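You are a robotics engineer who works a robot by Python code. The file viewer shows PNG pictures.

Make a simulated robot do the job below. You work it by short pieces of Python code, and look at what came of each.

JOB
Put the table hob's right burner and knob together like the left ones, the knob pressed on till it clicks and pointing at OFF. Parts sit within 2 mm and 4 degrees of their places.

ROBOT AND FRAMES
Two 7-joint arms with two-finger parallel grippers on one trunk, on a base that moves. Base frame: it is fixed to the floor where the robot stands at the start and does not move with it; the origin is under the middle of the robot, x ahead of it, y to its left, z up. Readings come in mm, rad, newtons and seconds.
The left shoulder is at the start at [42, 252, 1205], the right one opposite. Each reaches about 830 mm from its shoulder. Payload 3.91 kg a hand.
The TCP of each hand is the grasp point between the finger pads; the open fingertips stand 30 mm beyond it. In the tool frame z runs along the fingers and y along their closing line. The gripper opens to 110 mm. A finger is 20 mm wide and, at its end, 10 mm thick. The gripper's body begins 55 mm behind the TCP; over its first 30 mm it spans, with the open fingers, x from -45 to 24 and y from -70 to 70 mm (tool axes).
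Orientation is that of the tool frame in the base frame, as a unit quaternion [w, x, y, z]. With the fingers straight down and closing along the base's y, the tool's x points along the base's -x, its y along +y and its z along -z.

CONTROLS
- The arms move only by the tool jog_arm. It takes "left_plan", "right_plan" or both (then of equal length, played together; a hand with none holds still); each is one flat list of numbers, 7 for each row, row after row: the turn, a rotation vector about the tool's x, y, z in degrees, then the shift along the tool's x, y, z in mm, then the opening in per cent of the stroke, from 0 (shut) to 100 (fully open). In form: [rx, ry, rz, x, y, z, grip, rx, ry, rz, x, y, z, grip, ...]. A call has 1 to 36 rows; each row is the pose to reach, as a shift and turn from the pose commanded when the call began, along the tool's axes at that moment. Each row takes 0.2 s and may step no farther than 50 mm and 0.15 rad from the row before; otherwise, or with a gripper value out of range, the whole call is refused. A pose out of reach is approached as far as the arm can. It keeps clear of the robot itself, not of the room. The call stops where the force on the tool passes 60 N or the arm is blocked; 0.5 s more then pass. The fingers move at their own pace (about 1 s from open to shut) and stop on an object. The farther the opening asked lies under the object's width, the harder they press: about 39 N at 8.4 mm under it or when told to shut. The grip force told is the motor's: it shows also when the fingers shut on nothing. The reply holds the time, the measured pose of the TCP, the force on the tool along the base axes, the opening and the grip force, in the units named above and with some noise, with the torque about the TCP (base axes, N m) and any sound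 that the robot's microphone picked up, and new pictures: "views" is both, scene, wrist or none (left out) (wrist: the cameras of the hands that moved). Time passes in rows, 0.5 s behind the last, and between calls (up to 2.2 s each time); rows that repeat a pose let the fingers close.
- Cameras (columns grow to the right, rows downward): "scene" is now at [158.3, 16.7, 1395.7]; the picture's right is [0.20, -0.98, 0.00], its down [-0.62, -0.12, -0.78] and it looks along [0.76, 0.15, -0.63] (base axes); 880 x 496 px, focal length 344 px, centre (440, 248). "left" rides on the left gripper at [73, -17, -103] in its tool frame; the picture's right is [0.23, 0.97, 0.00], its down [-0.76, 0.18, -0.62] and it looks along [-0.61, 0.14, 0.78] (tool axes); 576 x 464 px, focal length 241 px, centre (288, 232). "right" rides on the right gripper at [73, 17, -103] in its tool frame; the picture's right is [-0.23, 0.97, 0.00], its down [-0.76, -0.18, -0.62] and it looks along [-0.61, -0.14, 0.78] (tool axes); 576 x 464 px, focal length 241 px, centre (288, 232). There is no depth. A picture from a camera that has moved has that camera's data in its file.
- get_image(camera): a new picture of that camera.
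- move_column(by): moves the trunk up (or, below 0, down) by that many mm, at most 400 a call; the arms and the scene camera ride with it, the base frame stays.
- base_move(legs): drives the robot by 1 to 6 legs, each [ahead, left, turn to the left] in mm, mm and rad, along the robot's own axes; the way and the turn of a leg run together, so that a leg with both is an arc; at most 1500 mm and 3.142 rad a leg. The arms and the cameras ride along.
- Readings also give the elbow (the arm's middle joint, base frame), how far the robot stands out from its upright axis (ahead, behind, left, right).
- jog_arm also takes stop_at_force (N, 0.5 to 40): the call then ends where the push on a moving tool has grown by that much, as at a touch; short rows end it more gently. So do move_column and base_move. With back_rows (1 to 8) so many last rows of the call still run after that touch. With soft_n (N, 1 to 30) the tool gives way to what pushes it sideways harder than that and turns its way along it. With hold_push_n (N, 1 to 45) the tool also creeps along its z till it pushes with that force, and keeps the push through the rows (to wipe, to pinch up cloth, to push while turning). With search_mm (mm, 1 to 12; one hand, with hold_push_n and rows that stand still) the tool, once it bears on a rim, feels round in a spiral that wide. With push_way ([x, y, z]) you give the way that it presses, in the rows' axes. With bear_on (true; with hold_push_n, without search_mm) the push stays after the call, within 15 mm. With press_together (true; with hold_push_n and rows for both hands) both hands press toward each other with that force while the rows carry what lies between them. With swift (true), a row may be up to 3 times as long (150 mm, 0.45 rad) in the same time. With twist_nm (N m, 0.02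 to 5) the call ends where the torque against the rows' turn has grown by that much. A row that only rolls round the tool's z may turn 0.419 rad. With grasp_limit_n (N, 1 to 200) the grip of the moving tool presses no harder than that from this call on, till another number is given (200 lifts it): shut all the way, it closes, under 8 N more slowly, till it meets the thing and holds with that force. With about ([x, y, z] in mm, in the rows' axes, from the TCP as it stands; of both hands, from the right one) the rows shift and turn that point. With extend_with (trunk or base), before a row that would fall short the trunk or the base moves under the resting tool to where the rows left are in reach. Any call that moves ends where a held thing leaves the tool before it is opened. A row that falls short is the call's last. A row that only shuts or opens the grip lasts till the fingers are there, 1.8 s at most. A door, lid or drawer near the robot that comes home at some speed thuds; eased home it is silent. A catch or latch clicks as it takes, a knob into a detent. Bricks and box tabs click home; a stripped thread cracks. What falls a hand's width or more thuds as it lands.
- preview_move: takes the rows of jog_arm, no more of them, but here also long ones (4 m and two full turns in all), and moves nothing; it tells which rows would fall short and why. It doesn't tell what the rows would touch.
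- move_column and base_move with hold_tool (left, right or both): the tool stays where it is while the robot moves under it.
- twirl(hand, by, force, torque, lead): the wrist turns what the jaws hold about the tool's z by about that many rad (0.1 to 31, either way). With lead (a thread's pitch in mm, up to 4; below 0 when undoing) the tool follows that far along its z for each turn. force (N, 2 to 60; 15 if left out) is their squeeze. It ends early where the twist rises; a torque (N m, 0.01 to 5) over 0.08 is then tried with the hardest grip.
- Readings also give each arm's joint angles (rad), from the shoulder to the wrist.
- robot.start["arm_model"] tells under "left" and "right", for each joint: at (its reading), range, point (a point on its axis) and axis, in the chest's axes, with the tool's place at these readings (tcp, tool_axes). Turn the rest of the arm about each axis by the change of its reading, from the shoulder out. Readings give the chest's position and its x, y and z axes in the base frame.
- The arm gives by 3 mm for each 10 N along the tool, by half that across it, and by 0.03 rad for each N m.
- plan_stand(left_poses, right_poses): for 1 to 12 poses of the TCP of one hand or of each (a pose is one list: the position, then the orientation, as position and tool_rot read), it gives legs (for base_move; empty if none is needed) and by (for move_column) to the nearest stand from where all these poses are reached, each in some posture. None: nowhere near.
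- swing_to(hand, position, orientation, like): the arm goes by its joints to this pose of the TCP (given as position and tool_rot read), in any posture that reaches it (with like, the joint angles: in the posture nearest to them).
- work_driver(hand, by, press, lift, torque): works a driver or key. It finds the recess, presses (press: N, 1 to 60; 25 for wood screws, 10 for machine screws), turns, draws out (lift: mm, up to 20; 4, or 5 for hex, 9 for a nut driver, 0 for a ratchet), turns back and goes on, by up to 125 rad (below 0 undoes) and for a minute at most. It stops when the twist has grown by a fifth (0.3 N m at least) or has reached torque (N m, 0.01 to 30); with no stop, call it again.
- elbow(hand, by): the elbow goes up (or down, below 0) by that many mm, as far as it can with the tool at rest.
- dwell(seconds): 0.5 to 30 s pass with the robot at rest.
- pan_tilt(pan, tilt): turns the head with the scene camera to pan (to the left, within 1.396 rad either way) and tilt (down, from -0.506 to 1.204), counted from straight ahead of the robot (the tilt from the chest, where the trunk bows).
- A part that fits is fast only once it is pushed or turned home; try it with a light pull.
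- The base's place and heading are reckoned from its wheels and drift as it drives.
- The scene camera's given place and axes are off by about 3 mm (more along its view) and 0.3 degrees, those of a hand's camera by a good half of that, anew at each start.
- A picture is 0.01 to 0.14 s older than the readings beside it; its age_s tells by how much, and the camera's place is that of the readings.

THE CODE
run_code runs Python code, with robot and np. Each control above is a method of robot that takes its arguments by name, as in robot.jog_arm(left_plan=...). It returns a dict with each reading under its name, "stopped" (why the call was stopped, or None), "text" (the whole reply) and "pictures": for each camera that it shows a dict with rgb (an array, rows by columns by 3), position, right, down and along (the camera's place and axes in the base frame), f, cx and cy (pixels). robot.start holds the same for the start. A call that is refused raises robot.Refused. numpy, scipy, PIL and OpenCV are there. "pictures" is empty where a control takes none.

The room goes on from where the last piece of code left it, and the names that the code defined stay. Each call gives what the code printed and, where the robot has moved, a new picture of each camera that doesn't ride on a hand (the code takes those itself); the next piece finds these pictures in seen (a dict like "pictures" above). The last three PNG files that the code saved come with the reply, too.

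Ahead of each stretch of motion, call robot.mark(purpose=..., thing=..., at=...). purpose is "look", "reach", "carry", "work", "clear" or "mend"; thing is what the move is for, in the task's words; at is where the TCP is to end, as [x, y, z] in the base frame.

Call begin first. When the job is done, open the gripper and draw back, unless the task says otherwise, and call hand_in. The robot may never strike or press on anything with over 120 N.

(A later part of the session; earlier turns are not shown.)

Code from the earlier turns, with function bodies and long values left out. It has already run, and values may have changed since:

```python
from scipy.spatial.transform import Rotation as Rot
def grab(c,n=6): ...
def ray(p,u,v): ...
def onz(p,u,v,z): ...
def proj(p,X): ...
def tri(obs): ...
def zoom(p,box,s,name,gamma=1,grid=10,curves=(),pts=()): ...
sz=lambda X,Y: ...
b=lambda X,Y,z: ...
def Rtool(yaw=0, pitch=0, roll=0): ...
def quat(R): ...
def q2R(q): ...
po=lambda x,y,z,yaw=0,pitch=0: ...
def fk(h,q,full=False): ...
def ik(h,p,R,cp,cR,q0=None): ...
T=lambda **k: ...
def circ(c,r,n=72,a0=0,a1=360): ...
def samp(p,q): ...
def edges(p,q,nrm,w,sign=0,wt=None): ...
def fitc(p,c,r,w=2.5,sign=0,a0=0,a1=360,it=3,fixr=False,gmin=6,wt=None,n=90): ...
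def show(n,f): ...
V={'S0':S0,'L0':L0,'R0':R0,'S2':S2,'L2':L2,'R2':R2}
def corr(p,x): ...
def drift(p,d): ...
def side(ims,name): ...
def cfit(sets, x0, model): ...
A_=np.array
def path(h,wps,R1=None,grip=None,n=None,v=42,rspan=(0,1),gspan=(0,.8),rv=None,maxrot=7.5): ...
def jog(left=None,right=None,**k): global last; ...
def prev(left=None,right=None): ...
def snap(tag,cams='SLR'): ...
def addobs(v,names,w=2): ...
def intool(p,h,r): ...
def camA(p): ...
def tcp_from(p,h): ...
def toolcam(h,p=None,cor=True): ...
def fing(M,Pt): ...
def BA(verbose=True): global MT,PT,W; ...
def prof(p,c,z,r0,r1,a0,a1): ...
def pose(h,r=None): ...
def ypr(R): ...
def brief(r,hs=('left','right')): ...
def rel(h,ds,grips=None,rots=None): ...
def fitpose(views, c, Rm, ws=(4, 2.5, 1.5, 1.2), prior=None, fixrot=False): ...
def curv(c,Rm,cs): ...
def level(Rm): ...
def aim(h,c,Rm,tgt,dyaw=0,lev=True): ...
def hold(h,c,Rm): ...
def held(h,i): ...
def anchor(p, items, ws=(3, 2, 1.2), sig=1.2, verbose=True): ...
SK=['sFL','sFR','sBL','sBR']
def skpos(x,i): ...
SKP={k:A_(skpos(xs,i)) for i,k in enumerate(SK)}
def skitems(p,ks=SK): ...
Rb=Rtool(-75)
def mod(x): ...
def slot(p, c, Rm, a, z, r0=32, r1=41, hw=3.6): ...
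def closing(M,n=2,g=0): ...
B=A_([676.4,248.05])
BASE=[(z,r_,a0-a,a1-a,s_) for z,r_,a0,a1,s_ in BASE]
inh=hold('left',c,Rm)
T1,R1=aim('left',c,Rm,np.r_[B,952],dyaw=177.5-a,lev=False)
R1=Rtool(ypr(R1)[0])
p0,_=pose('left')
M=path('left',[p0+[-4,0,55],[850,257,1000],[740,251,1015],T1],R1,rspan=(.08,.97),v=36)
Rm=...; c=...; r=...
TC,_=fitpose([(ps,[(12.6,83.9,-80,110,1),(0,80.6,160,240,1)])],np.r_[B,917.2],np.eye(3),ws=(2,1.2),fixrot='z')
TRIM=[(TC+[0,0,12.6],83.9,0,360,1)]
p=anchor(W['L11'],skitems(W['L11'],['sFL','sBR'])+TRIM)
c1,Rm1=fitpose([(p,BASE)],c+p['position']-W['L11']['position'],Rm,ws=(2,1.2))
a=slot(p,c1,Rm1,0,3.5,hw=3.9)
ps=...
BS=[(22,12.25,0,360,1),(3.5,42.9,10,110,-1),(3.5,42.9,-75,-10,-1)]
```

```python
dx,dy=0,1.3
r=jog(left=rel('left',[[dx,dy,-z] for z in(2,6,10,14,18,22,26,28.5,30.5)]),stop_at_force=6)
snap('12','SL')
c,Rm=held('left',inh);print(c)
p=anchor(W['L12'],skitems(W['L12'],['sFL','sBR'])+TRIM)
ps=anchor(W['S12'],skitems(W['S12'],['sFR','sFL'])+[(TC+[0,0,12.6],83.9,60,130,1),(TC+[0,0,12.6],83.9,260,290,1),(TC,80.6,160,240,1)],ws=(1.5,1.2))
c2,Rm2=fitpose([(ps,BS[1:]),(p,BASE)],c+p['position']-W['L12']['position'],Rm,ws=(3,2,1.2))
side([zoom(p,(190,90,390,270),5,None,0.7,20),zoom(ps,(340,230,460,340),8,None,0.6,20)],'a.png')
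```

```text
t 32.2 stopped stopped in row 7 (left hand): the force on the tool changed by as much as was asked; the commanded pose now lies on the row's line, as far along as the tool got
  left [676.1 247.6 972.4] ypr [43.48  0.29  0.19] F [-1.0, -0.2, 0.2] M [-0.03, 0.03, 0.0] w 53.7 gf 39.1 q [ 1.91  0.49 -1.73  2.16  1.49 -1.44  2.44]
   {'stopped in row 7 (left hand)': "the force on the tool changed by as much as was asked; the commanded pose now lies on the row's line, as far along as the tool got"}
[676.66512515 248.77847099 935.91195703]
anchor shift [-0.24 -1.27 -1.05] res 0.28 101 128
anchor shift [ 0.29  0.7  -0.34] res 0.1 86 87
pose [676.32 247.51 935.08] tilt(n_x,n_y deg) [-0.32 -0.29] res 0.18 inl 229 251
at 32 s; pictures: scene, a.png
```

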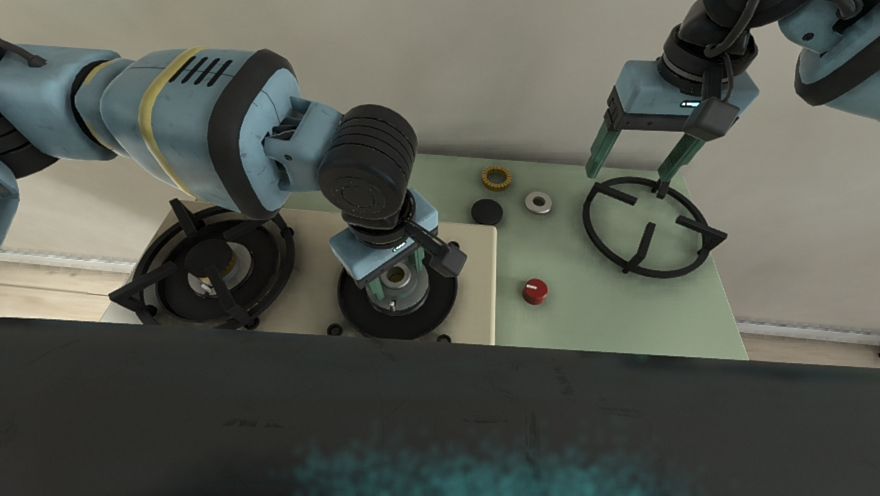

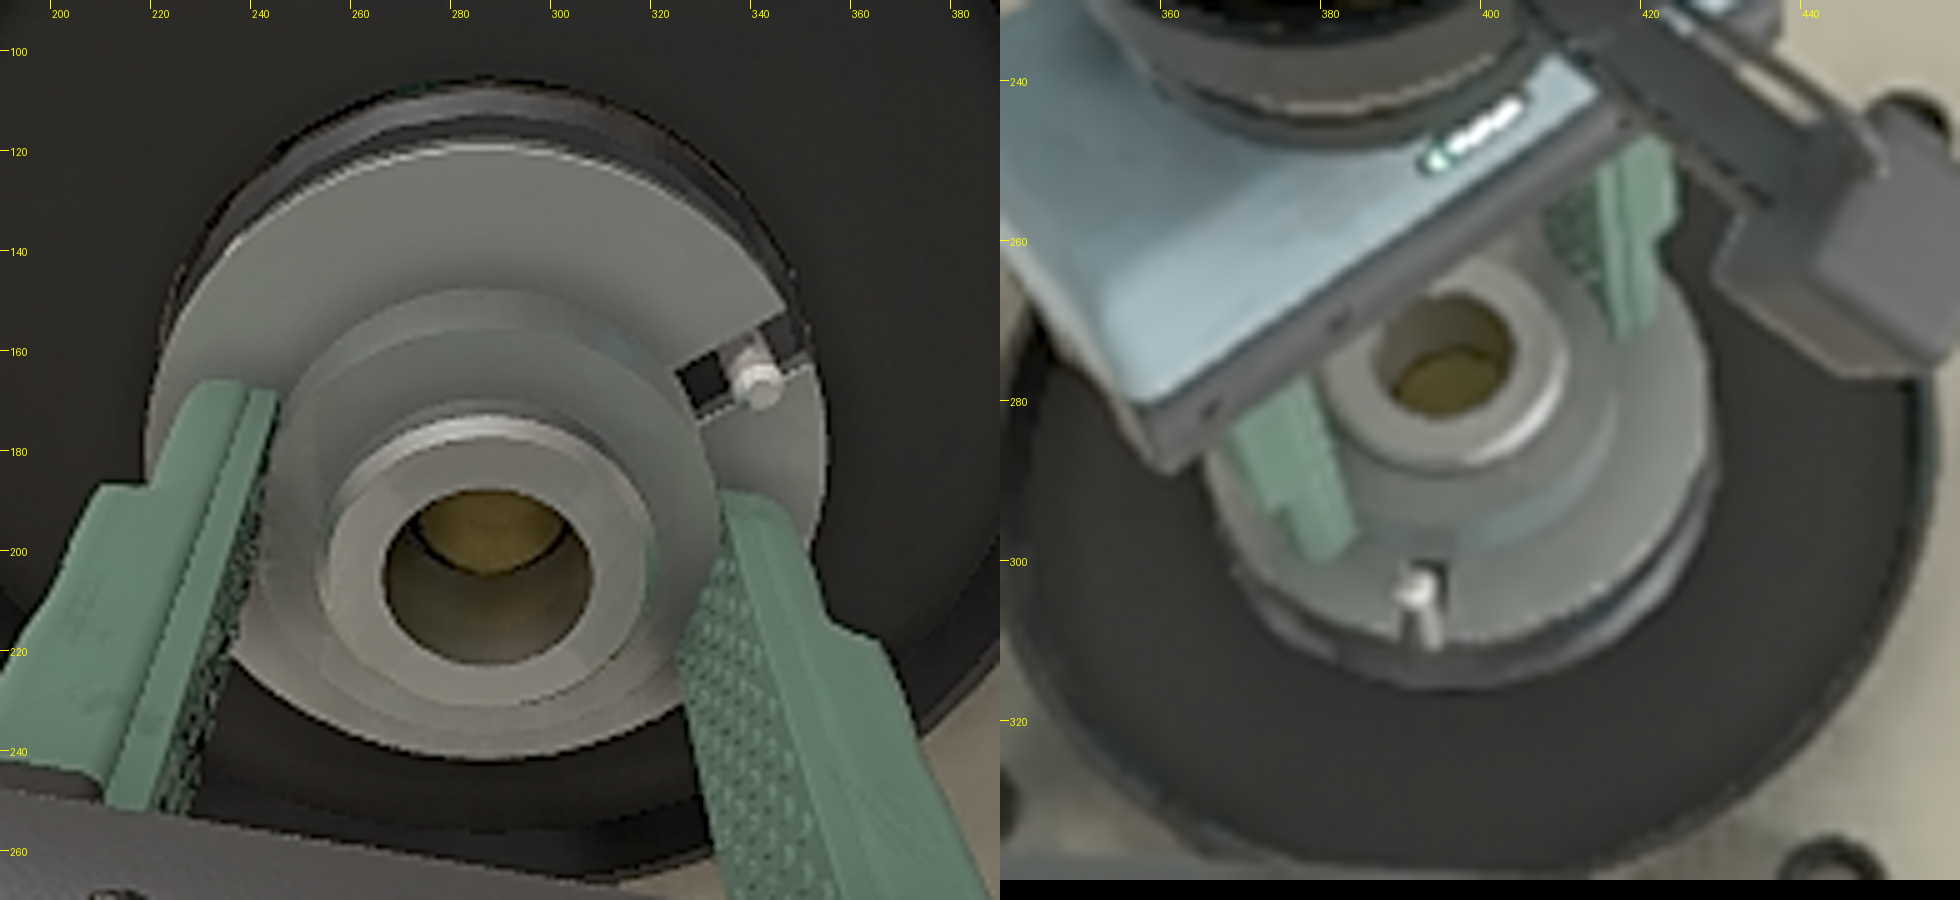

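```python
dx,dy=0,0.45
r=jog(left=rel('left',[[dx,dy,-z] for z in(.7,2,3.5,5.5,8,10.5,12.5,14,15)]),stop_at_force=15)
snap('13','SL')
c,Rm=held('left',inh);print(c)
p=anchor(W['L13'],skitems(W['L13'],['sFL','sBR'])+TRIM)
ps=anchor(W['S13'],skitems(W['S13'],['sFR','sFL'])+[(TC+[0,0,12.6],83.9,60,130,1),(TC+[0,0,12.6],83.9,260,290,1),(TC,80.6,160,240,1)],ws=(1.5,1.2))
c2,Rm2=fitpose([(ps,BS[1:]),(p,BASE)],c+p['position']-W['L13']['position'],Rm,ws=(3,2,1.2))
side([zoom(p,(190,90,390,270),5,None,0.7,20),zoom(ps,(340,230,460,340),8,None,0.6,20)],'a.png')
```

```text
t 34.4 stopped None
  left [674.8 248.  959.3] ypr [43.58  0.22  0.14] F [0.2, -0.5, 4.7] M [-0.13, 0.04, 0.0] w 53.7 gf 39.3 q [ 1.88  0.49 -1.75  2.15  1.46 -1.43  2.44]
[675.3981732  249.14843719 922.80188231]
anchor shift [ 0.7  -0.82 -0.25] res 0.25 96 120
anchor shift [ 0.2   0.65 -0.15] res 0.11 86 86
pose [676.05 248.41 922.64] tilt(n_x,n_y deg) [-0.24 -0.23] res 0.11 inl 243 256
at 34 s; pictures: scene, a.png
```

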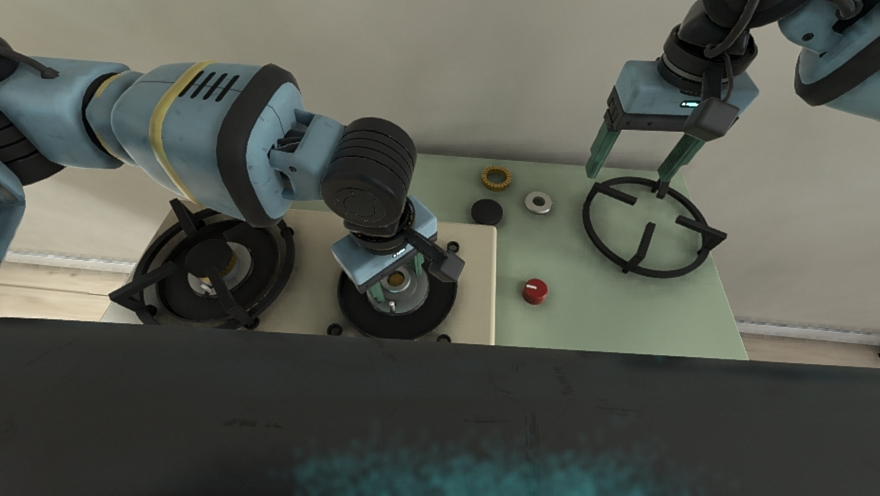

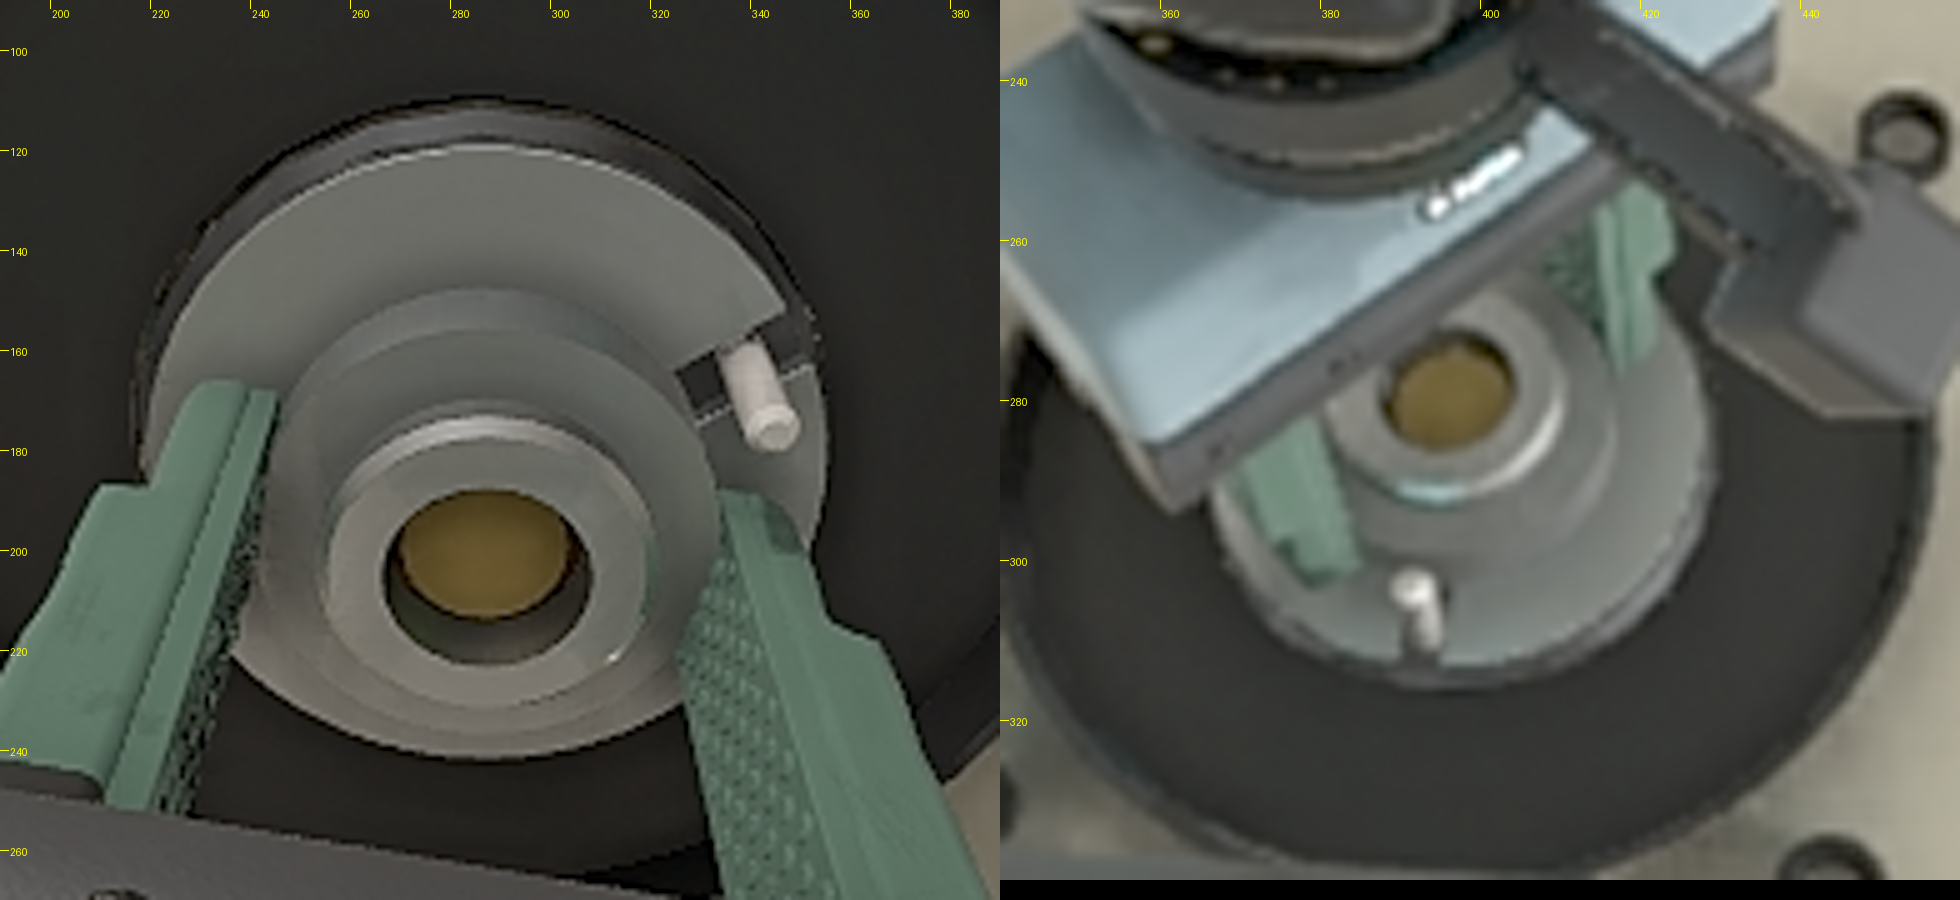

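```python
YW=[-1,0,1]
for v in('S3','S9','S13'):
    p=W[v];c0=onz(p,496.7,176.3,860)
    show('crown top',fitc(p,c0,28,2,wt=YW,a0=-100,a1=80));show('crown bot',fitc(p,[c0[0],c0[1],848],28,2,wt=YW,a0=85,a1=255,fixr=True))
Hc=A_([951,89.5,915])
Mr=path('right',[[900,55,1010],Hc],Rtool(0),grip=76)
print(len(Mr));prev(right=Mr);prev(right=path('right',[[900,55,1010],Hc,Hc-[0,0,36]],Rtool(0),grip=76))
```

```text
crown top [953.2  90.5 860. ] r 28.96 n 90 res 0.02
crown bot [952.8  90.2 848. ] r 28 n 81 res 0.29
crown top [952.8  90.4 860. ] r 29.07 n 90 res 0.23
crown bot [952.3  90.4 848. ] r 28 n 90 res 0.25
crown top [953.2  90.2 860. ] r 28.73 n 90 res 0.2
crown bot [952.5  89.8 848. ] r 28 n 82 res 0.25
9
every row is in reach
every row is in reach
at 34 s; pictures: scene
```

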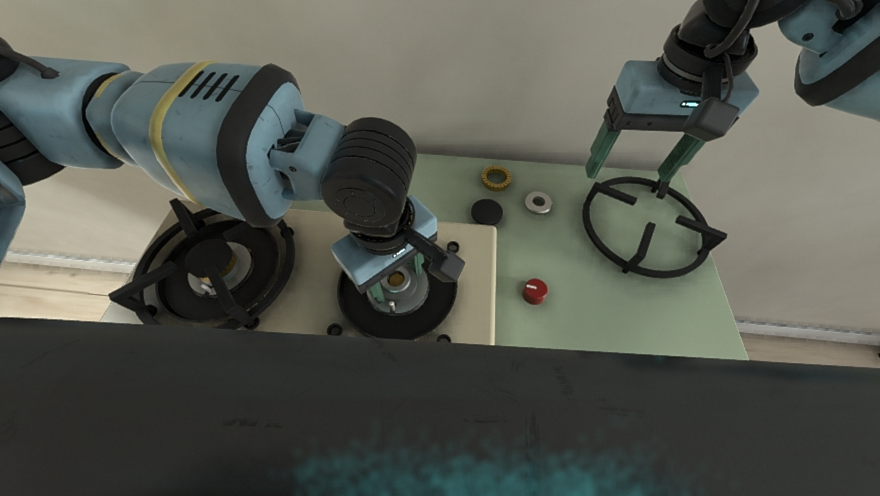

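```python
p0,_=pose('left')
robot.mark(purpose='clear',thing="right burner's base",at=(p0+[0,0,32]).tolist())
r=jog(left=rel('left',[[0,0,0],[0,0,10],[0,0,32]],[67,67,69]))
p0,_=pose('left');Hc=A_([952.3,90.2,915])
Ml=path('left',[p0+[0,25,55],[700,510,1140]],Rtool(0),grip=100,rspan=(.1,1))
Mr=path('right',[[900,55,1010],Hc],Rtool(0),grip=76,n=len(Ml))
print(len(Ml));r=prev(Ml,Mr)
if 'every row' in r['text']:
    robot.mark(purpose='reach',thing="right burner's brass ring",at=[952.3,90.2,880])
    r=jog(Ml,Mr);snap('14')
    zoom(W['R14'],(130,0,430,230),6,'a.png',0.7,20,curves=[circ([952.3,90.2,860],28.5)])
    zoom(W['S14'],(140,200,480,350),5,'b.png',0.6,20)
```

```text
t 36.1 stopped None
  left [674.2 248.  989.7] ypr [43.59  0.13  0.06] F [-0.1, -0.6, 0.0] M [0.0, 0.02, -0.02] w 67.4 gf 0.1 q [ 1.93  0.49 -1.7   2.17  1.53 -1.47  2.44]
10
every row is in reach
t 38.6 stopped None
  left [ 700.6  506.1 1139.8] ypr [ 0.09  0.05 -0.14] F [-0.3, 0.0, 0.2] M [-0.01, 0.01, 0.02] w 98.7 gf 0.0 q [ 2.09  1.23 -1.4   2.13  1.83 -1.84  0.94]
  right [953.2  89.9 914.2] ypr [-0.06  0.08 -0.15] F [-0.4, -0.2, -0.3] M [-0.03, 0.0, 0.01] w 76.8 gf 0.1 q [ 1.71  0.08 -1.56  0.76 -1.7   1.44 -2.46]
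at 39 s; pictures: scene, a.png, b.png
```

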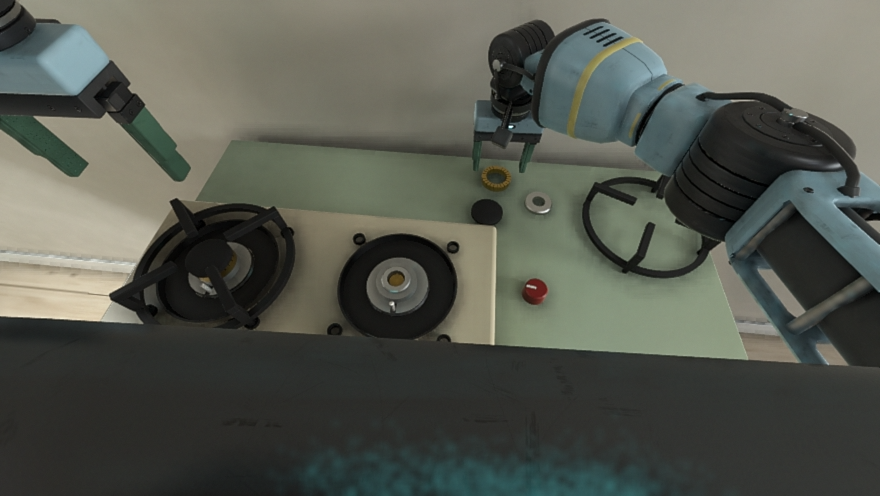

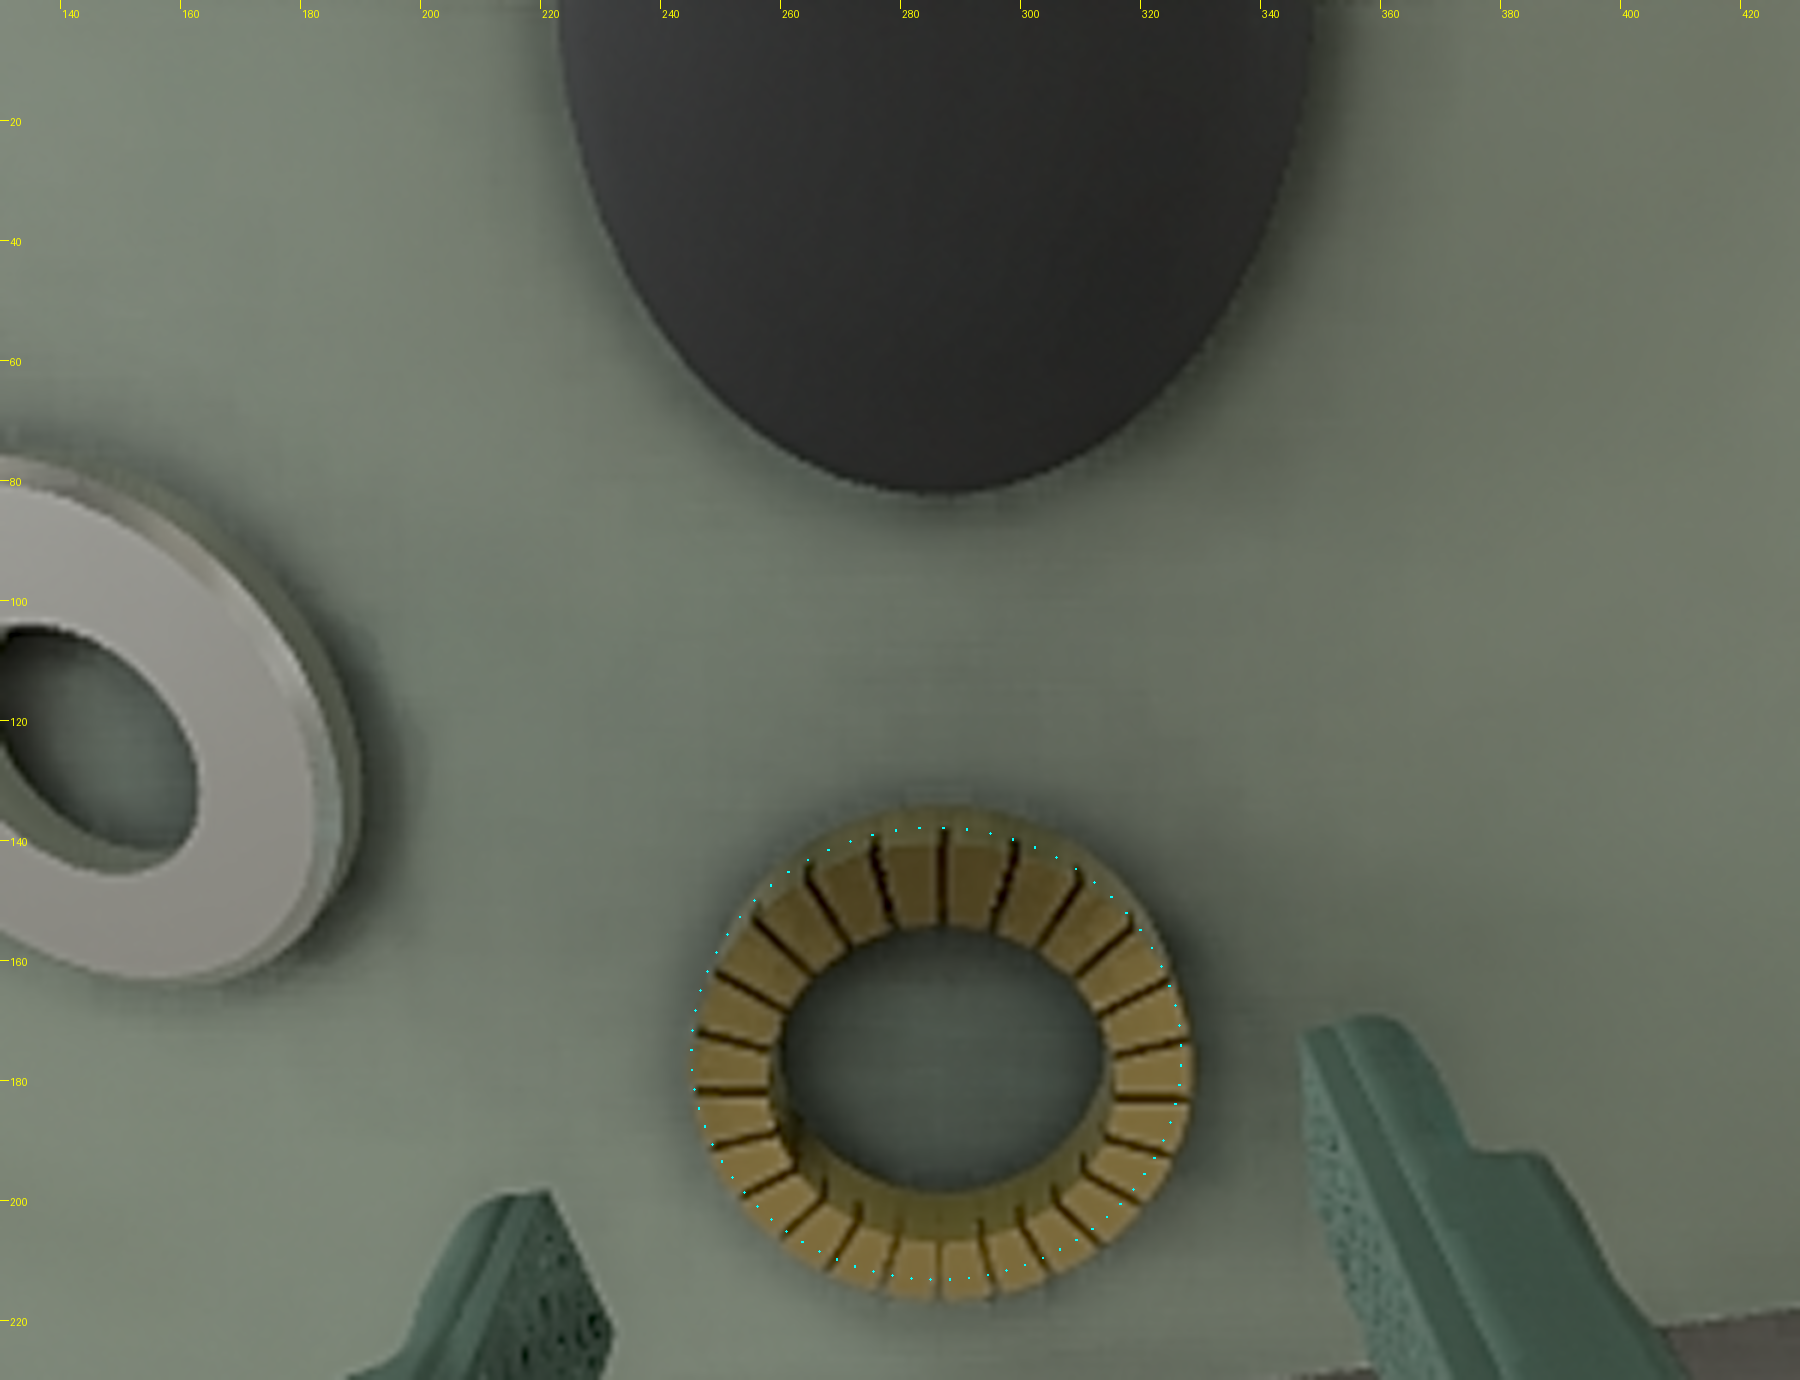

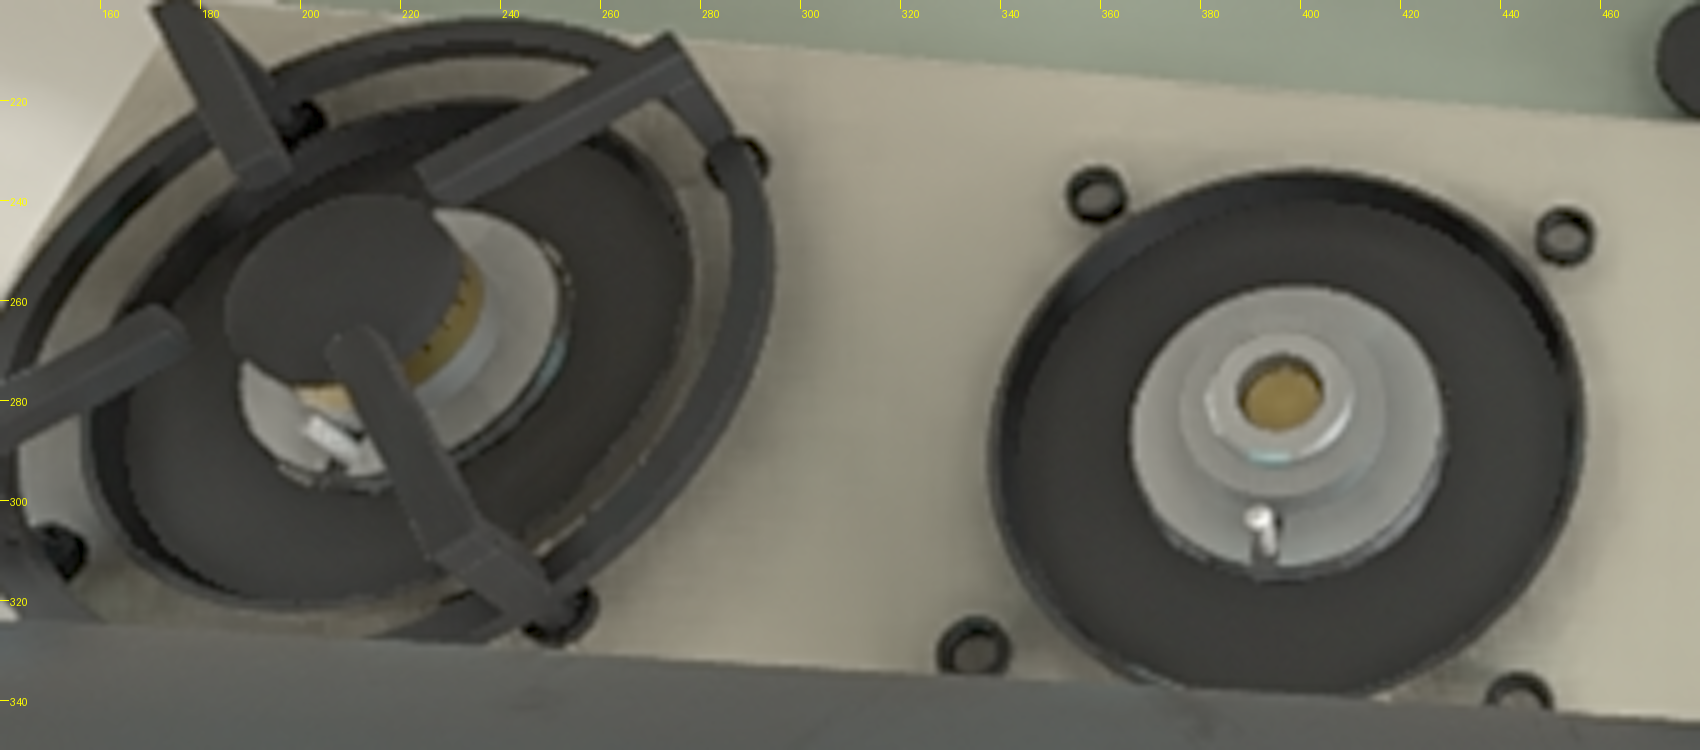

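```python
p=W['R14'];c0=onz(p,287,181.5,861);print(c0);sets=[]
for k,z,r_,a0,a1,kw in(('ot',861,28.5,-95,75,dict(wt=YW)),('it',861,20,100,240,dict(wt=[1,0,-1])),('it',861,20,-80,60,dict(sign=1)),('ib',848,20,-75,55,dict(wt=[1,0,-1])),('ob',848,28.5,105,235,dict(wt=YW)),('ot',861,28.5,130,210,dict(sign=1))):
    f=fitc(p,[c0[0],c0[1],z],r_,3,a0=a0,a1=a1,fixr=True,gmin=3,**kw);show(k,f);sets.append((p,f['e'],k))
mod=lambda x:{k:(A_([x[0],x[1],z]),r_) for k,z,r_ in[('ot',x[2],x[3]),('it',x[2],x[4]),('ib',x[5],x[4]),('ob',x[5],x[3])]}
xc,res=cfit(sets,[c0[0],c0[1],861,28.5,20],lambda x:mod(np.r_[x,848]));print(xc,res)
ps=W['S14']
sets.append((ps,fitc(ps,[953,90.3,861],28.5,2,wt=YW,a0=-100,a1=80)['e'],'ot'));sets.append((ps,fitc(ps,[953,90.3,848],28.5,2,wt=YW,a0=85,a1=255,fixr=True)['e'],'ob'))
print(cfit(sets,[c0[0],c0[1],861,28.5,20,848],mod))
bz=PT['bezel']
for z in(857,858,859):show('bezel hole top',fitc(p,[bz[0],bz[1],z],12.3,3,1));show(' S',fitc(ps,[bz[0],bz[1],z],12.3,1.5,1));show(' R3',fitc(W['R3'],[bz[0],bz[1],z],12.3,2,1));show(' L2',fitc(W['L2'],[bz[0],bz[1],z],12.3,2,1))
show('bezel hole bot',fitc(p,[bz[0],bz[1],848],12.3,3,1,-150,-30,fixr=True))
print(V['S14']['position'],V['S13']['position'])
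```

```text
[953.40367932  90.63362549 861.        ]
ot [954.9  90.3 861. ] r 28.5 n 90 res 0.1
it [953.8  90.4 861. ] r 20 n 90 res 0.07
it [954.6  90.2 861. ] r 20 n 84 res 0.09
ib [955.2  90.2 848. ] r 20 n 90 res 0.09
ob [953.7  90.6 848. ] r 28.5 n 86 res 0.09
ot [953.7  90.2 861. ] r 28.5 n 71 res 0.1
[954.61  90.27 860.22  29.23  20.45] 0.11
(array([955.41,  90.06, 858.56,  29.51,  20.66, 846.27]), 0.145)
bezel hole top [898.   11.2 857. ] r 12.33 n 90 res 0.05
 S [896.9  11.3 857. ] r 11.9 n 90 res 0.2
 R3 [897.3  12.1 857. ] r 12.08 n 90 res 0.15
 L2 [896.8  11.6 857. ] r 12.18 n 90 res 0.19
bezel hole top [897.9  11.8 858. ] r 12.25 n 90 res 0.06
 S [896.1  11.7 858. ] r 11.88 n 90 res 0.2
 R3 [896.7  12.  858. ] r 12.04 n 90 res 0.15
 L2 [896.2  12.4 858. ] r 12.15 n 90 res 0.19
bezel hole top [897.8  12.5 859. ] r 12.17 n 90 res 0.05
 S [895.3  12.  859. ] r 11.85 n 90 res 0.19
 R3 [896.1  11.9 859. ] r 12.0 n 90 res 0.15
 L2 [895.7  13.1 859. ] r 12.13 n 90 res 0.19
bezel hole bot [898.2  10.6 848. ] r 12.3 n 90 res 0.07
[ 468.9  174.7 1371.7] [ 469.1  174.7 1371.2]
at 39 s; pictures: none, as the robot has not moved
```

```python
r=jog(right=closing(path('right',[[954.2,90.3,880.8]],Rtool(0),grip=70,n=4),3))
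snap('15','R')
CROWN=[(12,29.1,-60,45,YW),(12,20.35,110,230,[1,0,-1]),(12,20.35,-80,60,1),(0,20.35,-75,55,[1,0,-1]),(0,29.1,120,220,YW)]
c,Rm=fitpose([(W['R15'],CROWN)],[954,90.3,848],np.eye(3),ws=(5,3,2,1.2))
zoom(W['R15'],(190,120,390,270),7,'a.png',0.7,20,curves=curv(c,Rm,CROWN))
inh=hold('right',c,Rm);print(inh[0])
```

```text
t 40.7 stopped None
  right [951.7  91.5 882.6] ypr [ 0.06 -0.02  0.23] F [-1.2, -0.1, -0.8] M [-0.04, -0.01, 0.01] w 57.1 gf 39.3 q [ 1.66  0.04 -1.57  0.67 -1.7   1.38 -2.5 ]
   {'left_mean force': [0.18, 0.07, -0.24], 'right_mean force': [0.5, -0.26, -0.06]}
pose [951.18  91.36 849.98] tilt(n_x,n_y deg) [ 0.6  -0.03] res 0.1 inl 187 191
[ 0.4975347  -0.3064148  32.63083153]
at 41 s; pictures: scene, a.png
```

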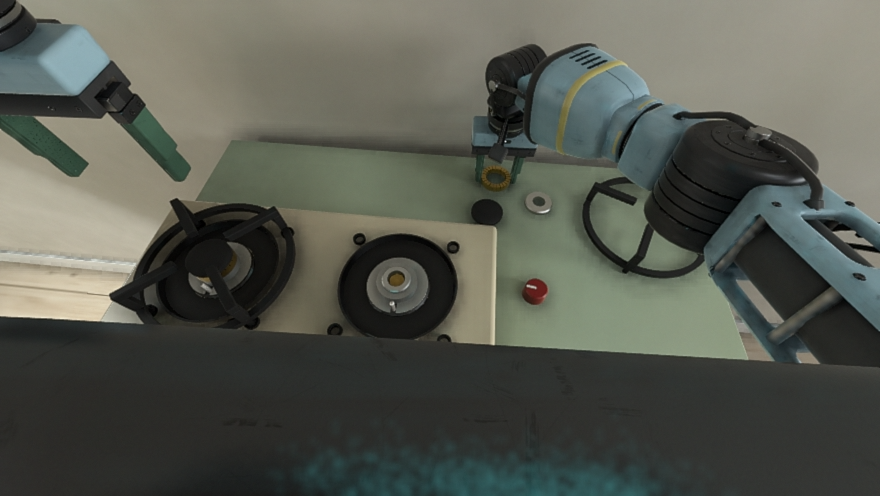

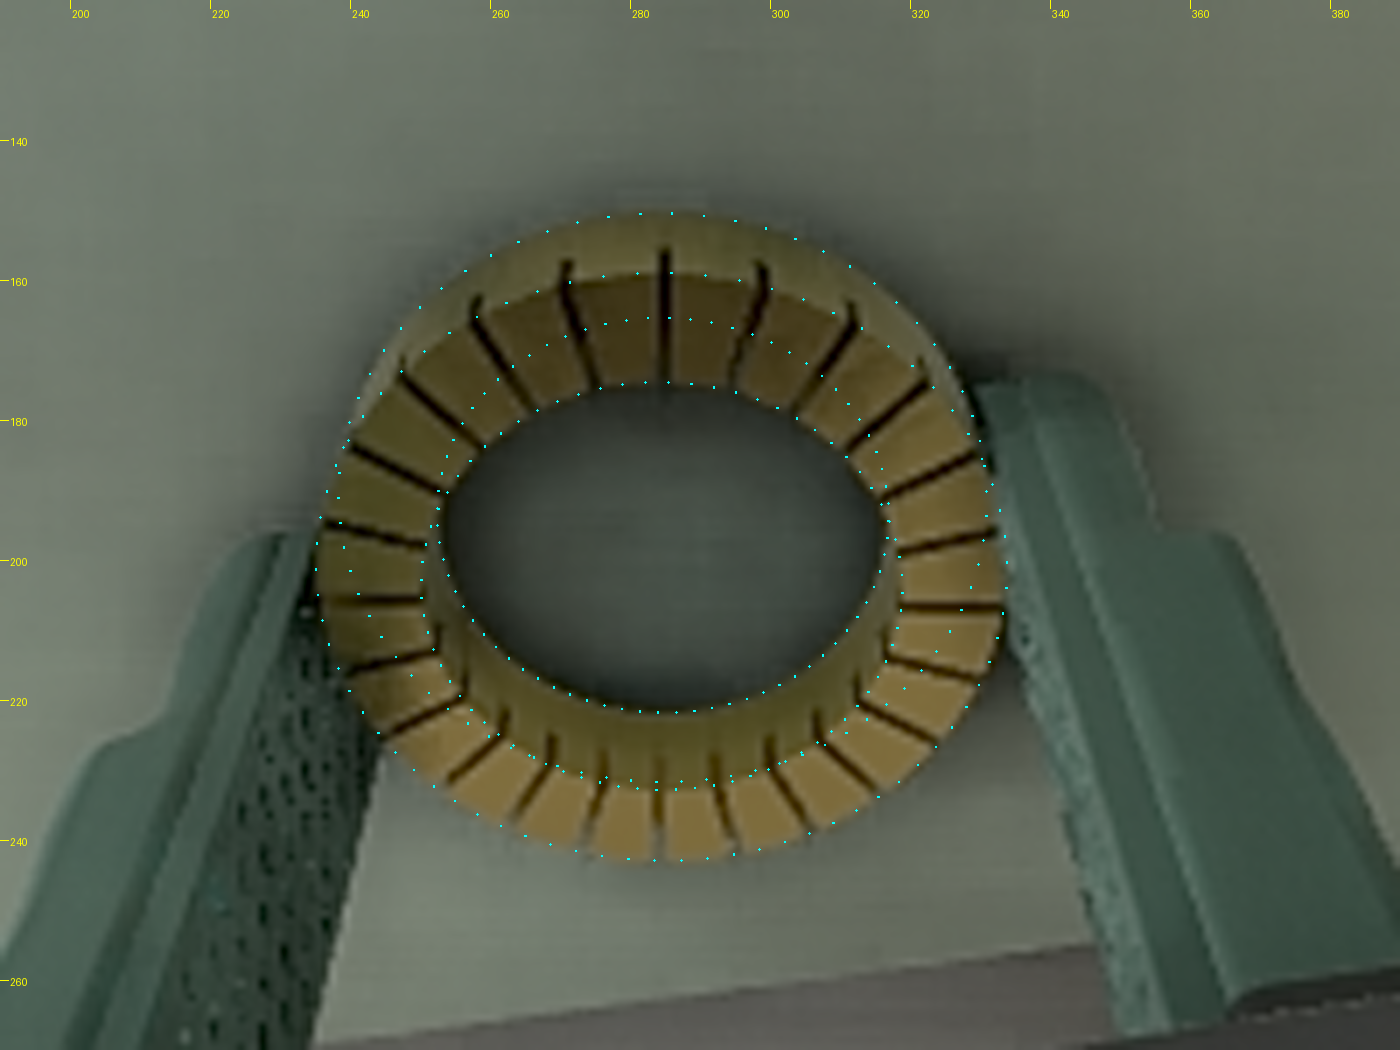

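```python
p0,_=pose('right');T1=np.r_[B,951]-Rtool(0)@inh[0]
M=path('right',[p0+[-12,4,55],[850,150,1000],[735,220,1012],T1],Rtool(0),v=38)
print(len(M));r=prev(right=M)
def anchS(v):
    return anchor(W[v],skitems(W[v],['sFR','sFL','sBL'])+[(TC+[0,0,12.6],83.9,60,130,1),(TC,80.6,160,240,1)],ws=(2,1.5,1.2))
if 'every row' in r['text']:
    robot.mark(purpose='carry',thing="right burner's brass ring",at=(T1-[0,0,13]).tolist())
    r=jog(right=M);snap('16','SR')
    c,Rm=held('right',inh);print(c)
    p=anchor(W['R16'],skitems(W['R16'],['sFL','sFR','sBL'])+TRIM,ws=(5,3,2,1.2))
    c1,Rm1=fitpose([(p,CROWN)],c+p['position']-W['R16']['position'],Rm,ws=(2,1.2))
    zoom(p,(0,0,576,300),3,'a.png',0.7,20,curves=curv(c1,Rm1,CROWN)+[circ(TC+[0,0,12.6],83.9),circ(np.r_[B,926.1],42.9)]+[circ(np.r_[SKP[k],922],9.66,24) for k in SK])
    ps=anchS('S16')
    zoom(ps,(320,210,480,350),8,'b.png',0.6,20,curves=curv(c1,Rm1,CROWN))
    ps14=anchS('S14');fitpose([(ps14,[(3.5,42.9,0,360,-1),(22,12.25,0,360,1)])],np.r_[B,922.6],np.eye(3),ws=(2,1.2),fixrot='z')
    fitpose([(p,[(3.5,42.9,100,165,-1),(3.5,42.9,190,245,-1)])],np.r_[B,922.6],np.eye(3),ws=(3,2,1.2),fixrot='z')
```

```text
15
every row is in reach
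t 44.2 stopped None
  right [678.5 247.  982.5] ypr [ 0.05 -0.03  0.34] F [0.3, 0.4, -1.4] M [-0.04, -0.03, 0.01] w 57.1 gf 39.0 q [ 1.77  0.03 -1.57  1.77 -1.69  1.59 -1.4 ]
[677.94769459 246.90340368 949.83401348]
anchor shift [-0.05  1.03 -1.24] res 0.26 114 154
pose [678.04 247.85 948.47] tilt(n_x,n_y deg) [-0.47  0.07] res 0.1 inl 178 181
anchor shift [0.23 0.74 0.06] res 0.1 93 97
anchor shift [ 0.31  0.72 -0.22] res 0.1 131 132
pose [676.4  248.43 922.6 ] tilt(n_x,n_y deg) [0. 0.] res 0.22 inl 228 238
pose [676.22 248.02 922.6 ] tilt(n_x,n_y deg) [0. 0.] res 0.1 inl 37 39
at 44 s; pictures: scene, a.png, b.png
```

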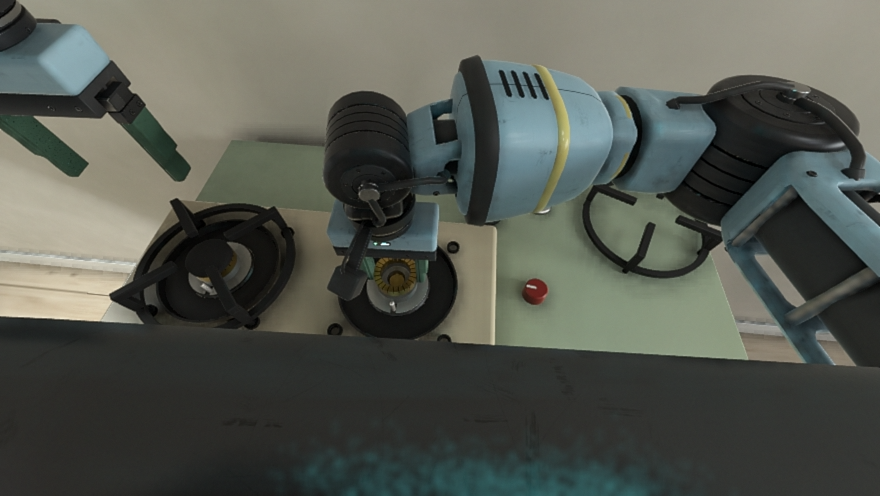

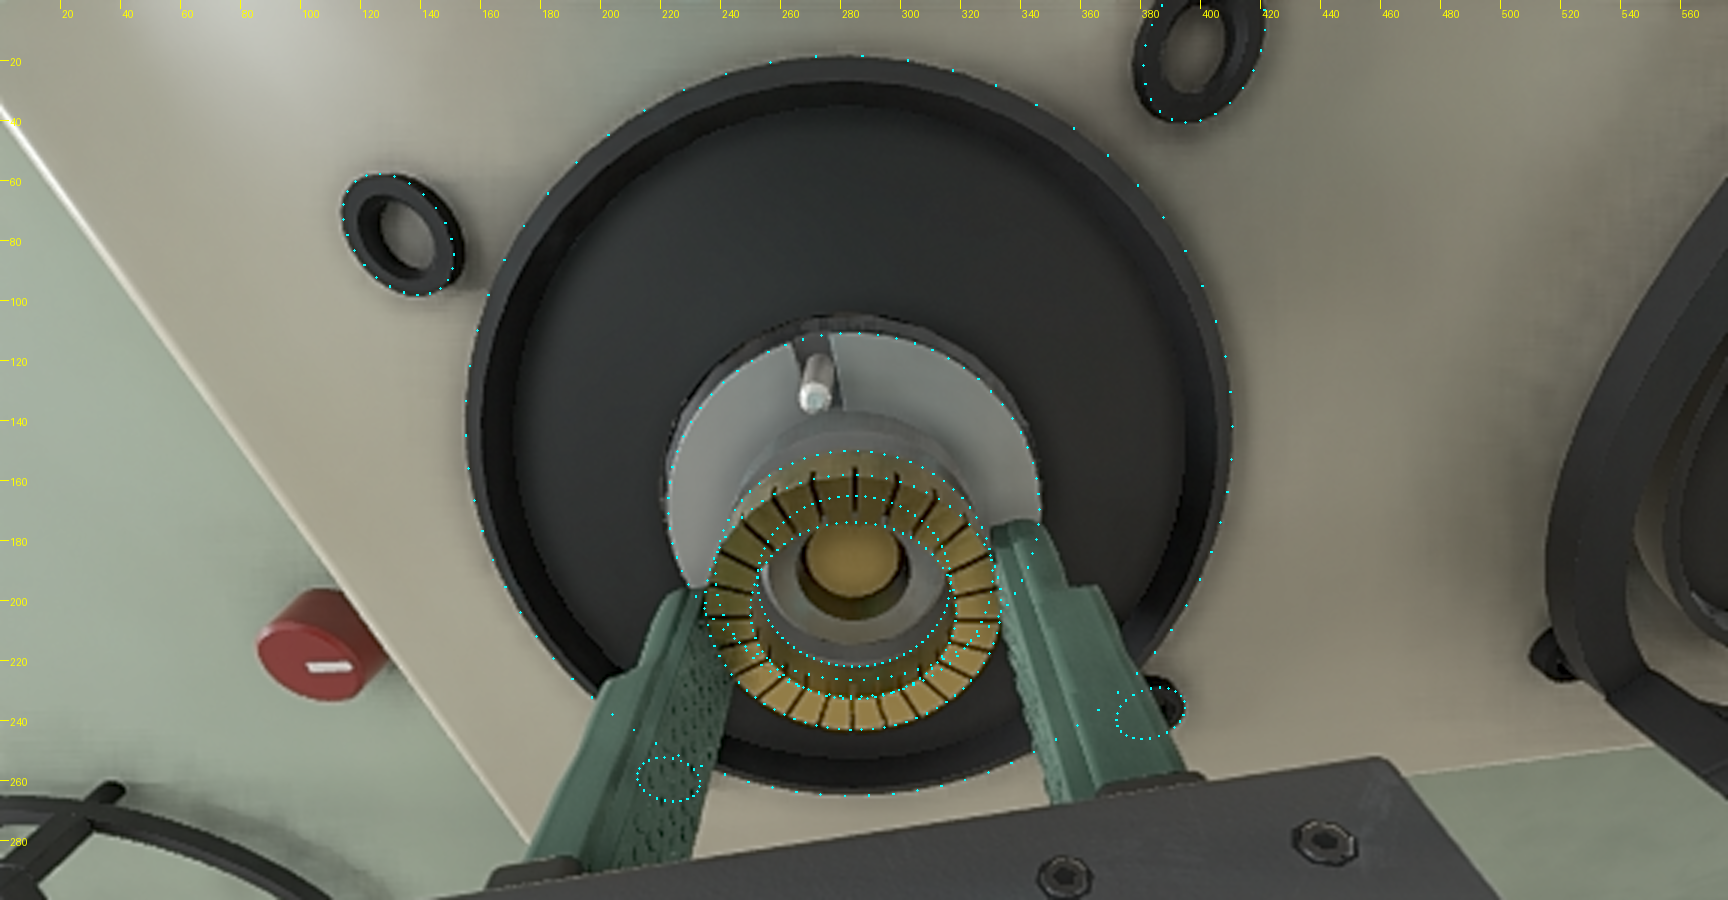

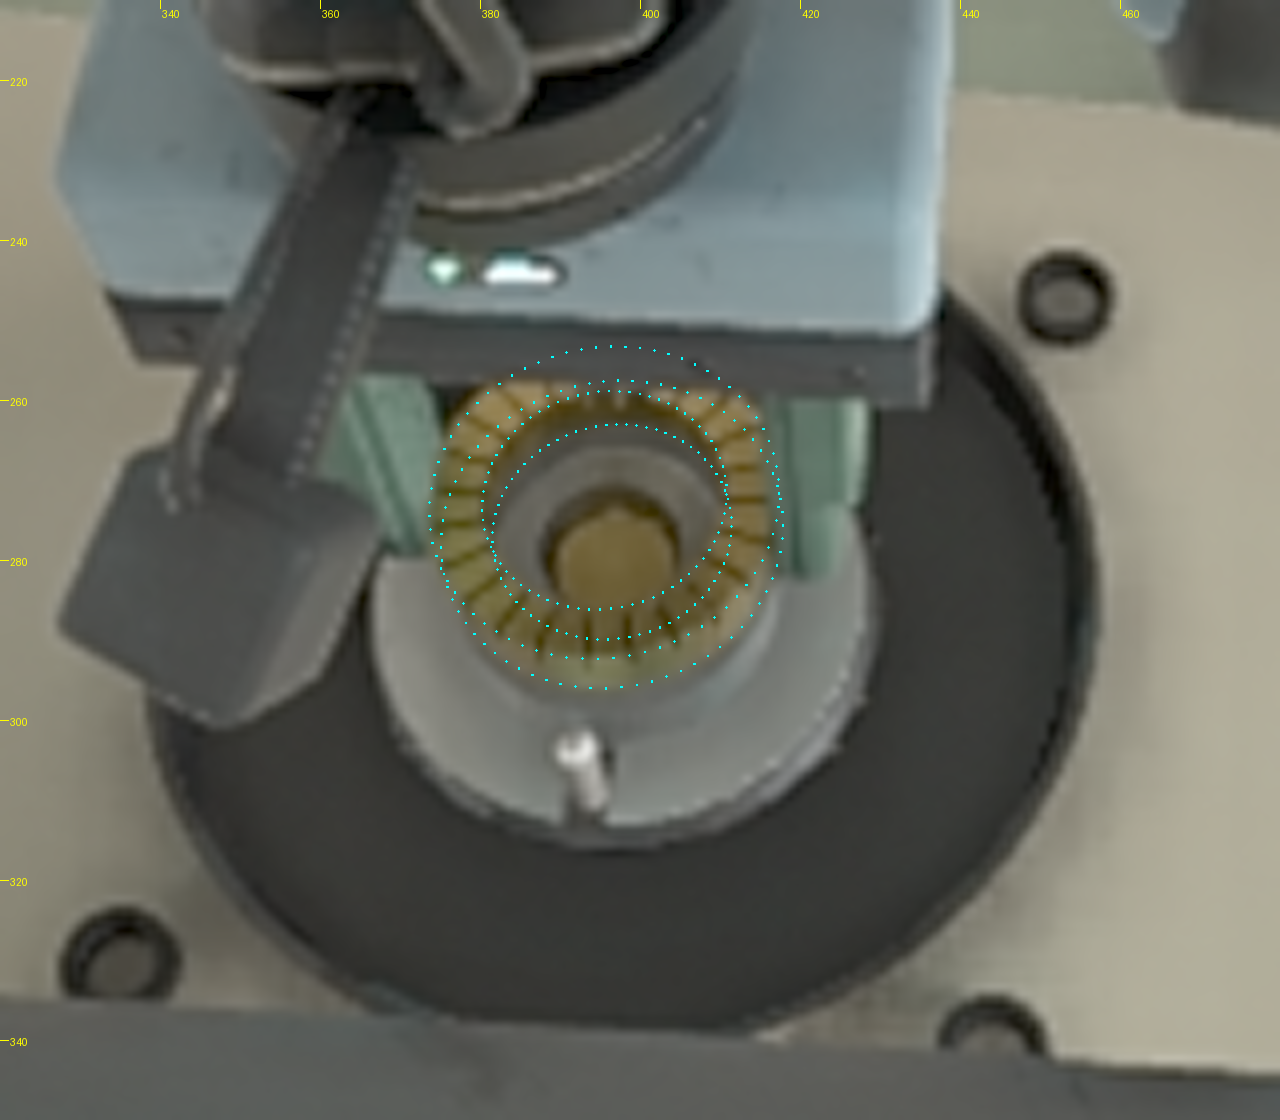

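```python
dx,dy=-1.75,0.3
r=jog(right=rel('right',[[dx,dy,-z] for z in(1,2.5,4.5,6.5,8.5,10.5,12.3)]),stop_at_force=12)
snap('17','SR')
c,Rm=held('right',inh);print(c)
p=anchor(W['R17'],skitems(W['R17'],['sFL','sFR'])+TRIM,ws=(5,3,2,1.2))
c1,Rm1=fitpose([(p,CROWN[:3]+CROWN[4:])],c+p['position']-W['R17']['position'],Rm,ws=(3,2,1.2))
zoom(p,(190,90,390,270),7,'a.png',0.7,20)
```

```text
t 45.8 stopped None
  right [676.1 246.8 973.8] ypr [-0.07  0.12  0.22] F [1.6, -2.2, 8.0] M [0.0, 0.03, 0.02] w 57.1 gf 38.7 q [ 1.76  0.03 -1.58  1.77 -1.7   1.58 -1.4 ]
[675.66261784 246.5823382  941.1533372 ]
anchor shift [-0.03  1.66 -1.29] res 0.27 108 136
pose [675.91 248.14 939.55] tilt(n_x,n_y deg) [-0.66  0.22] res 0.11 inl 139 151
at 46 s; pictures: scene, a.png
```

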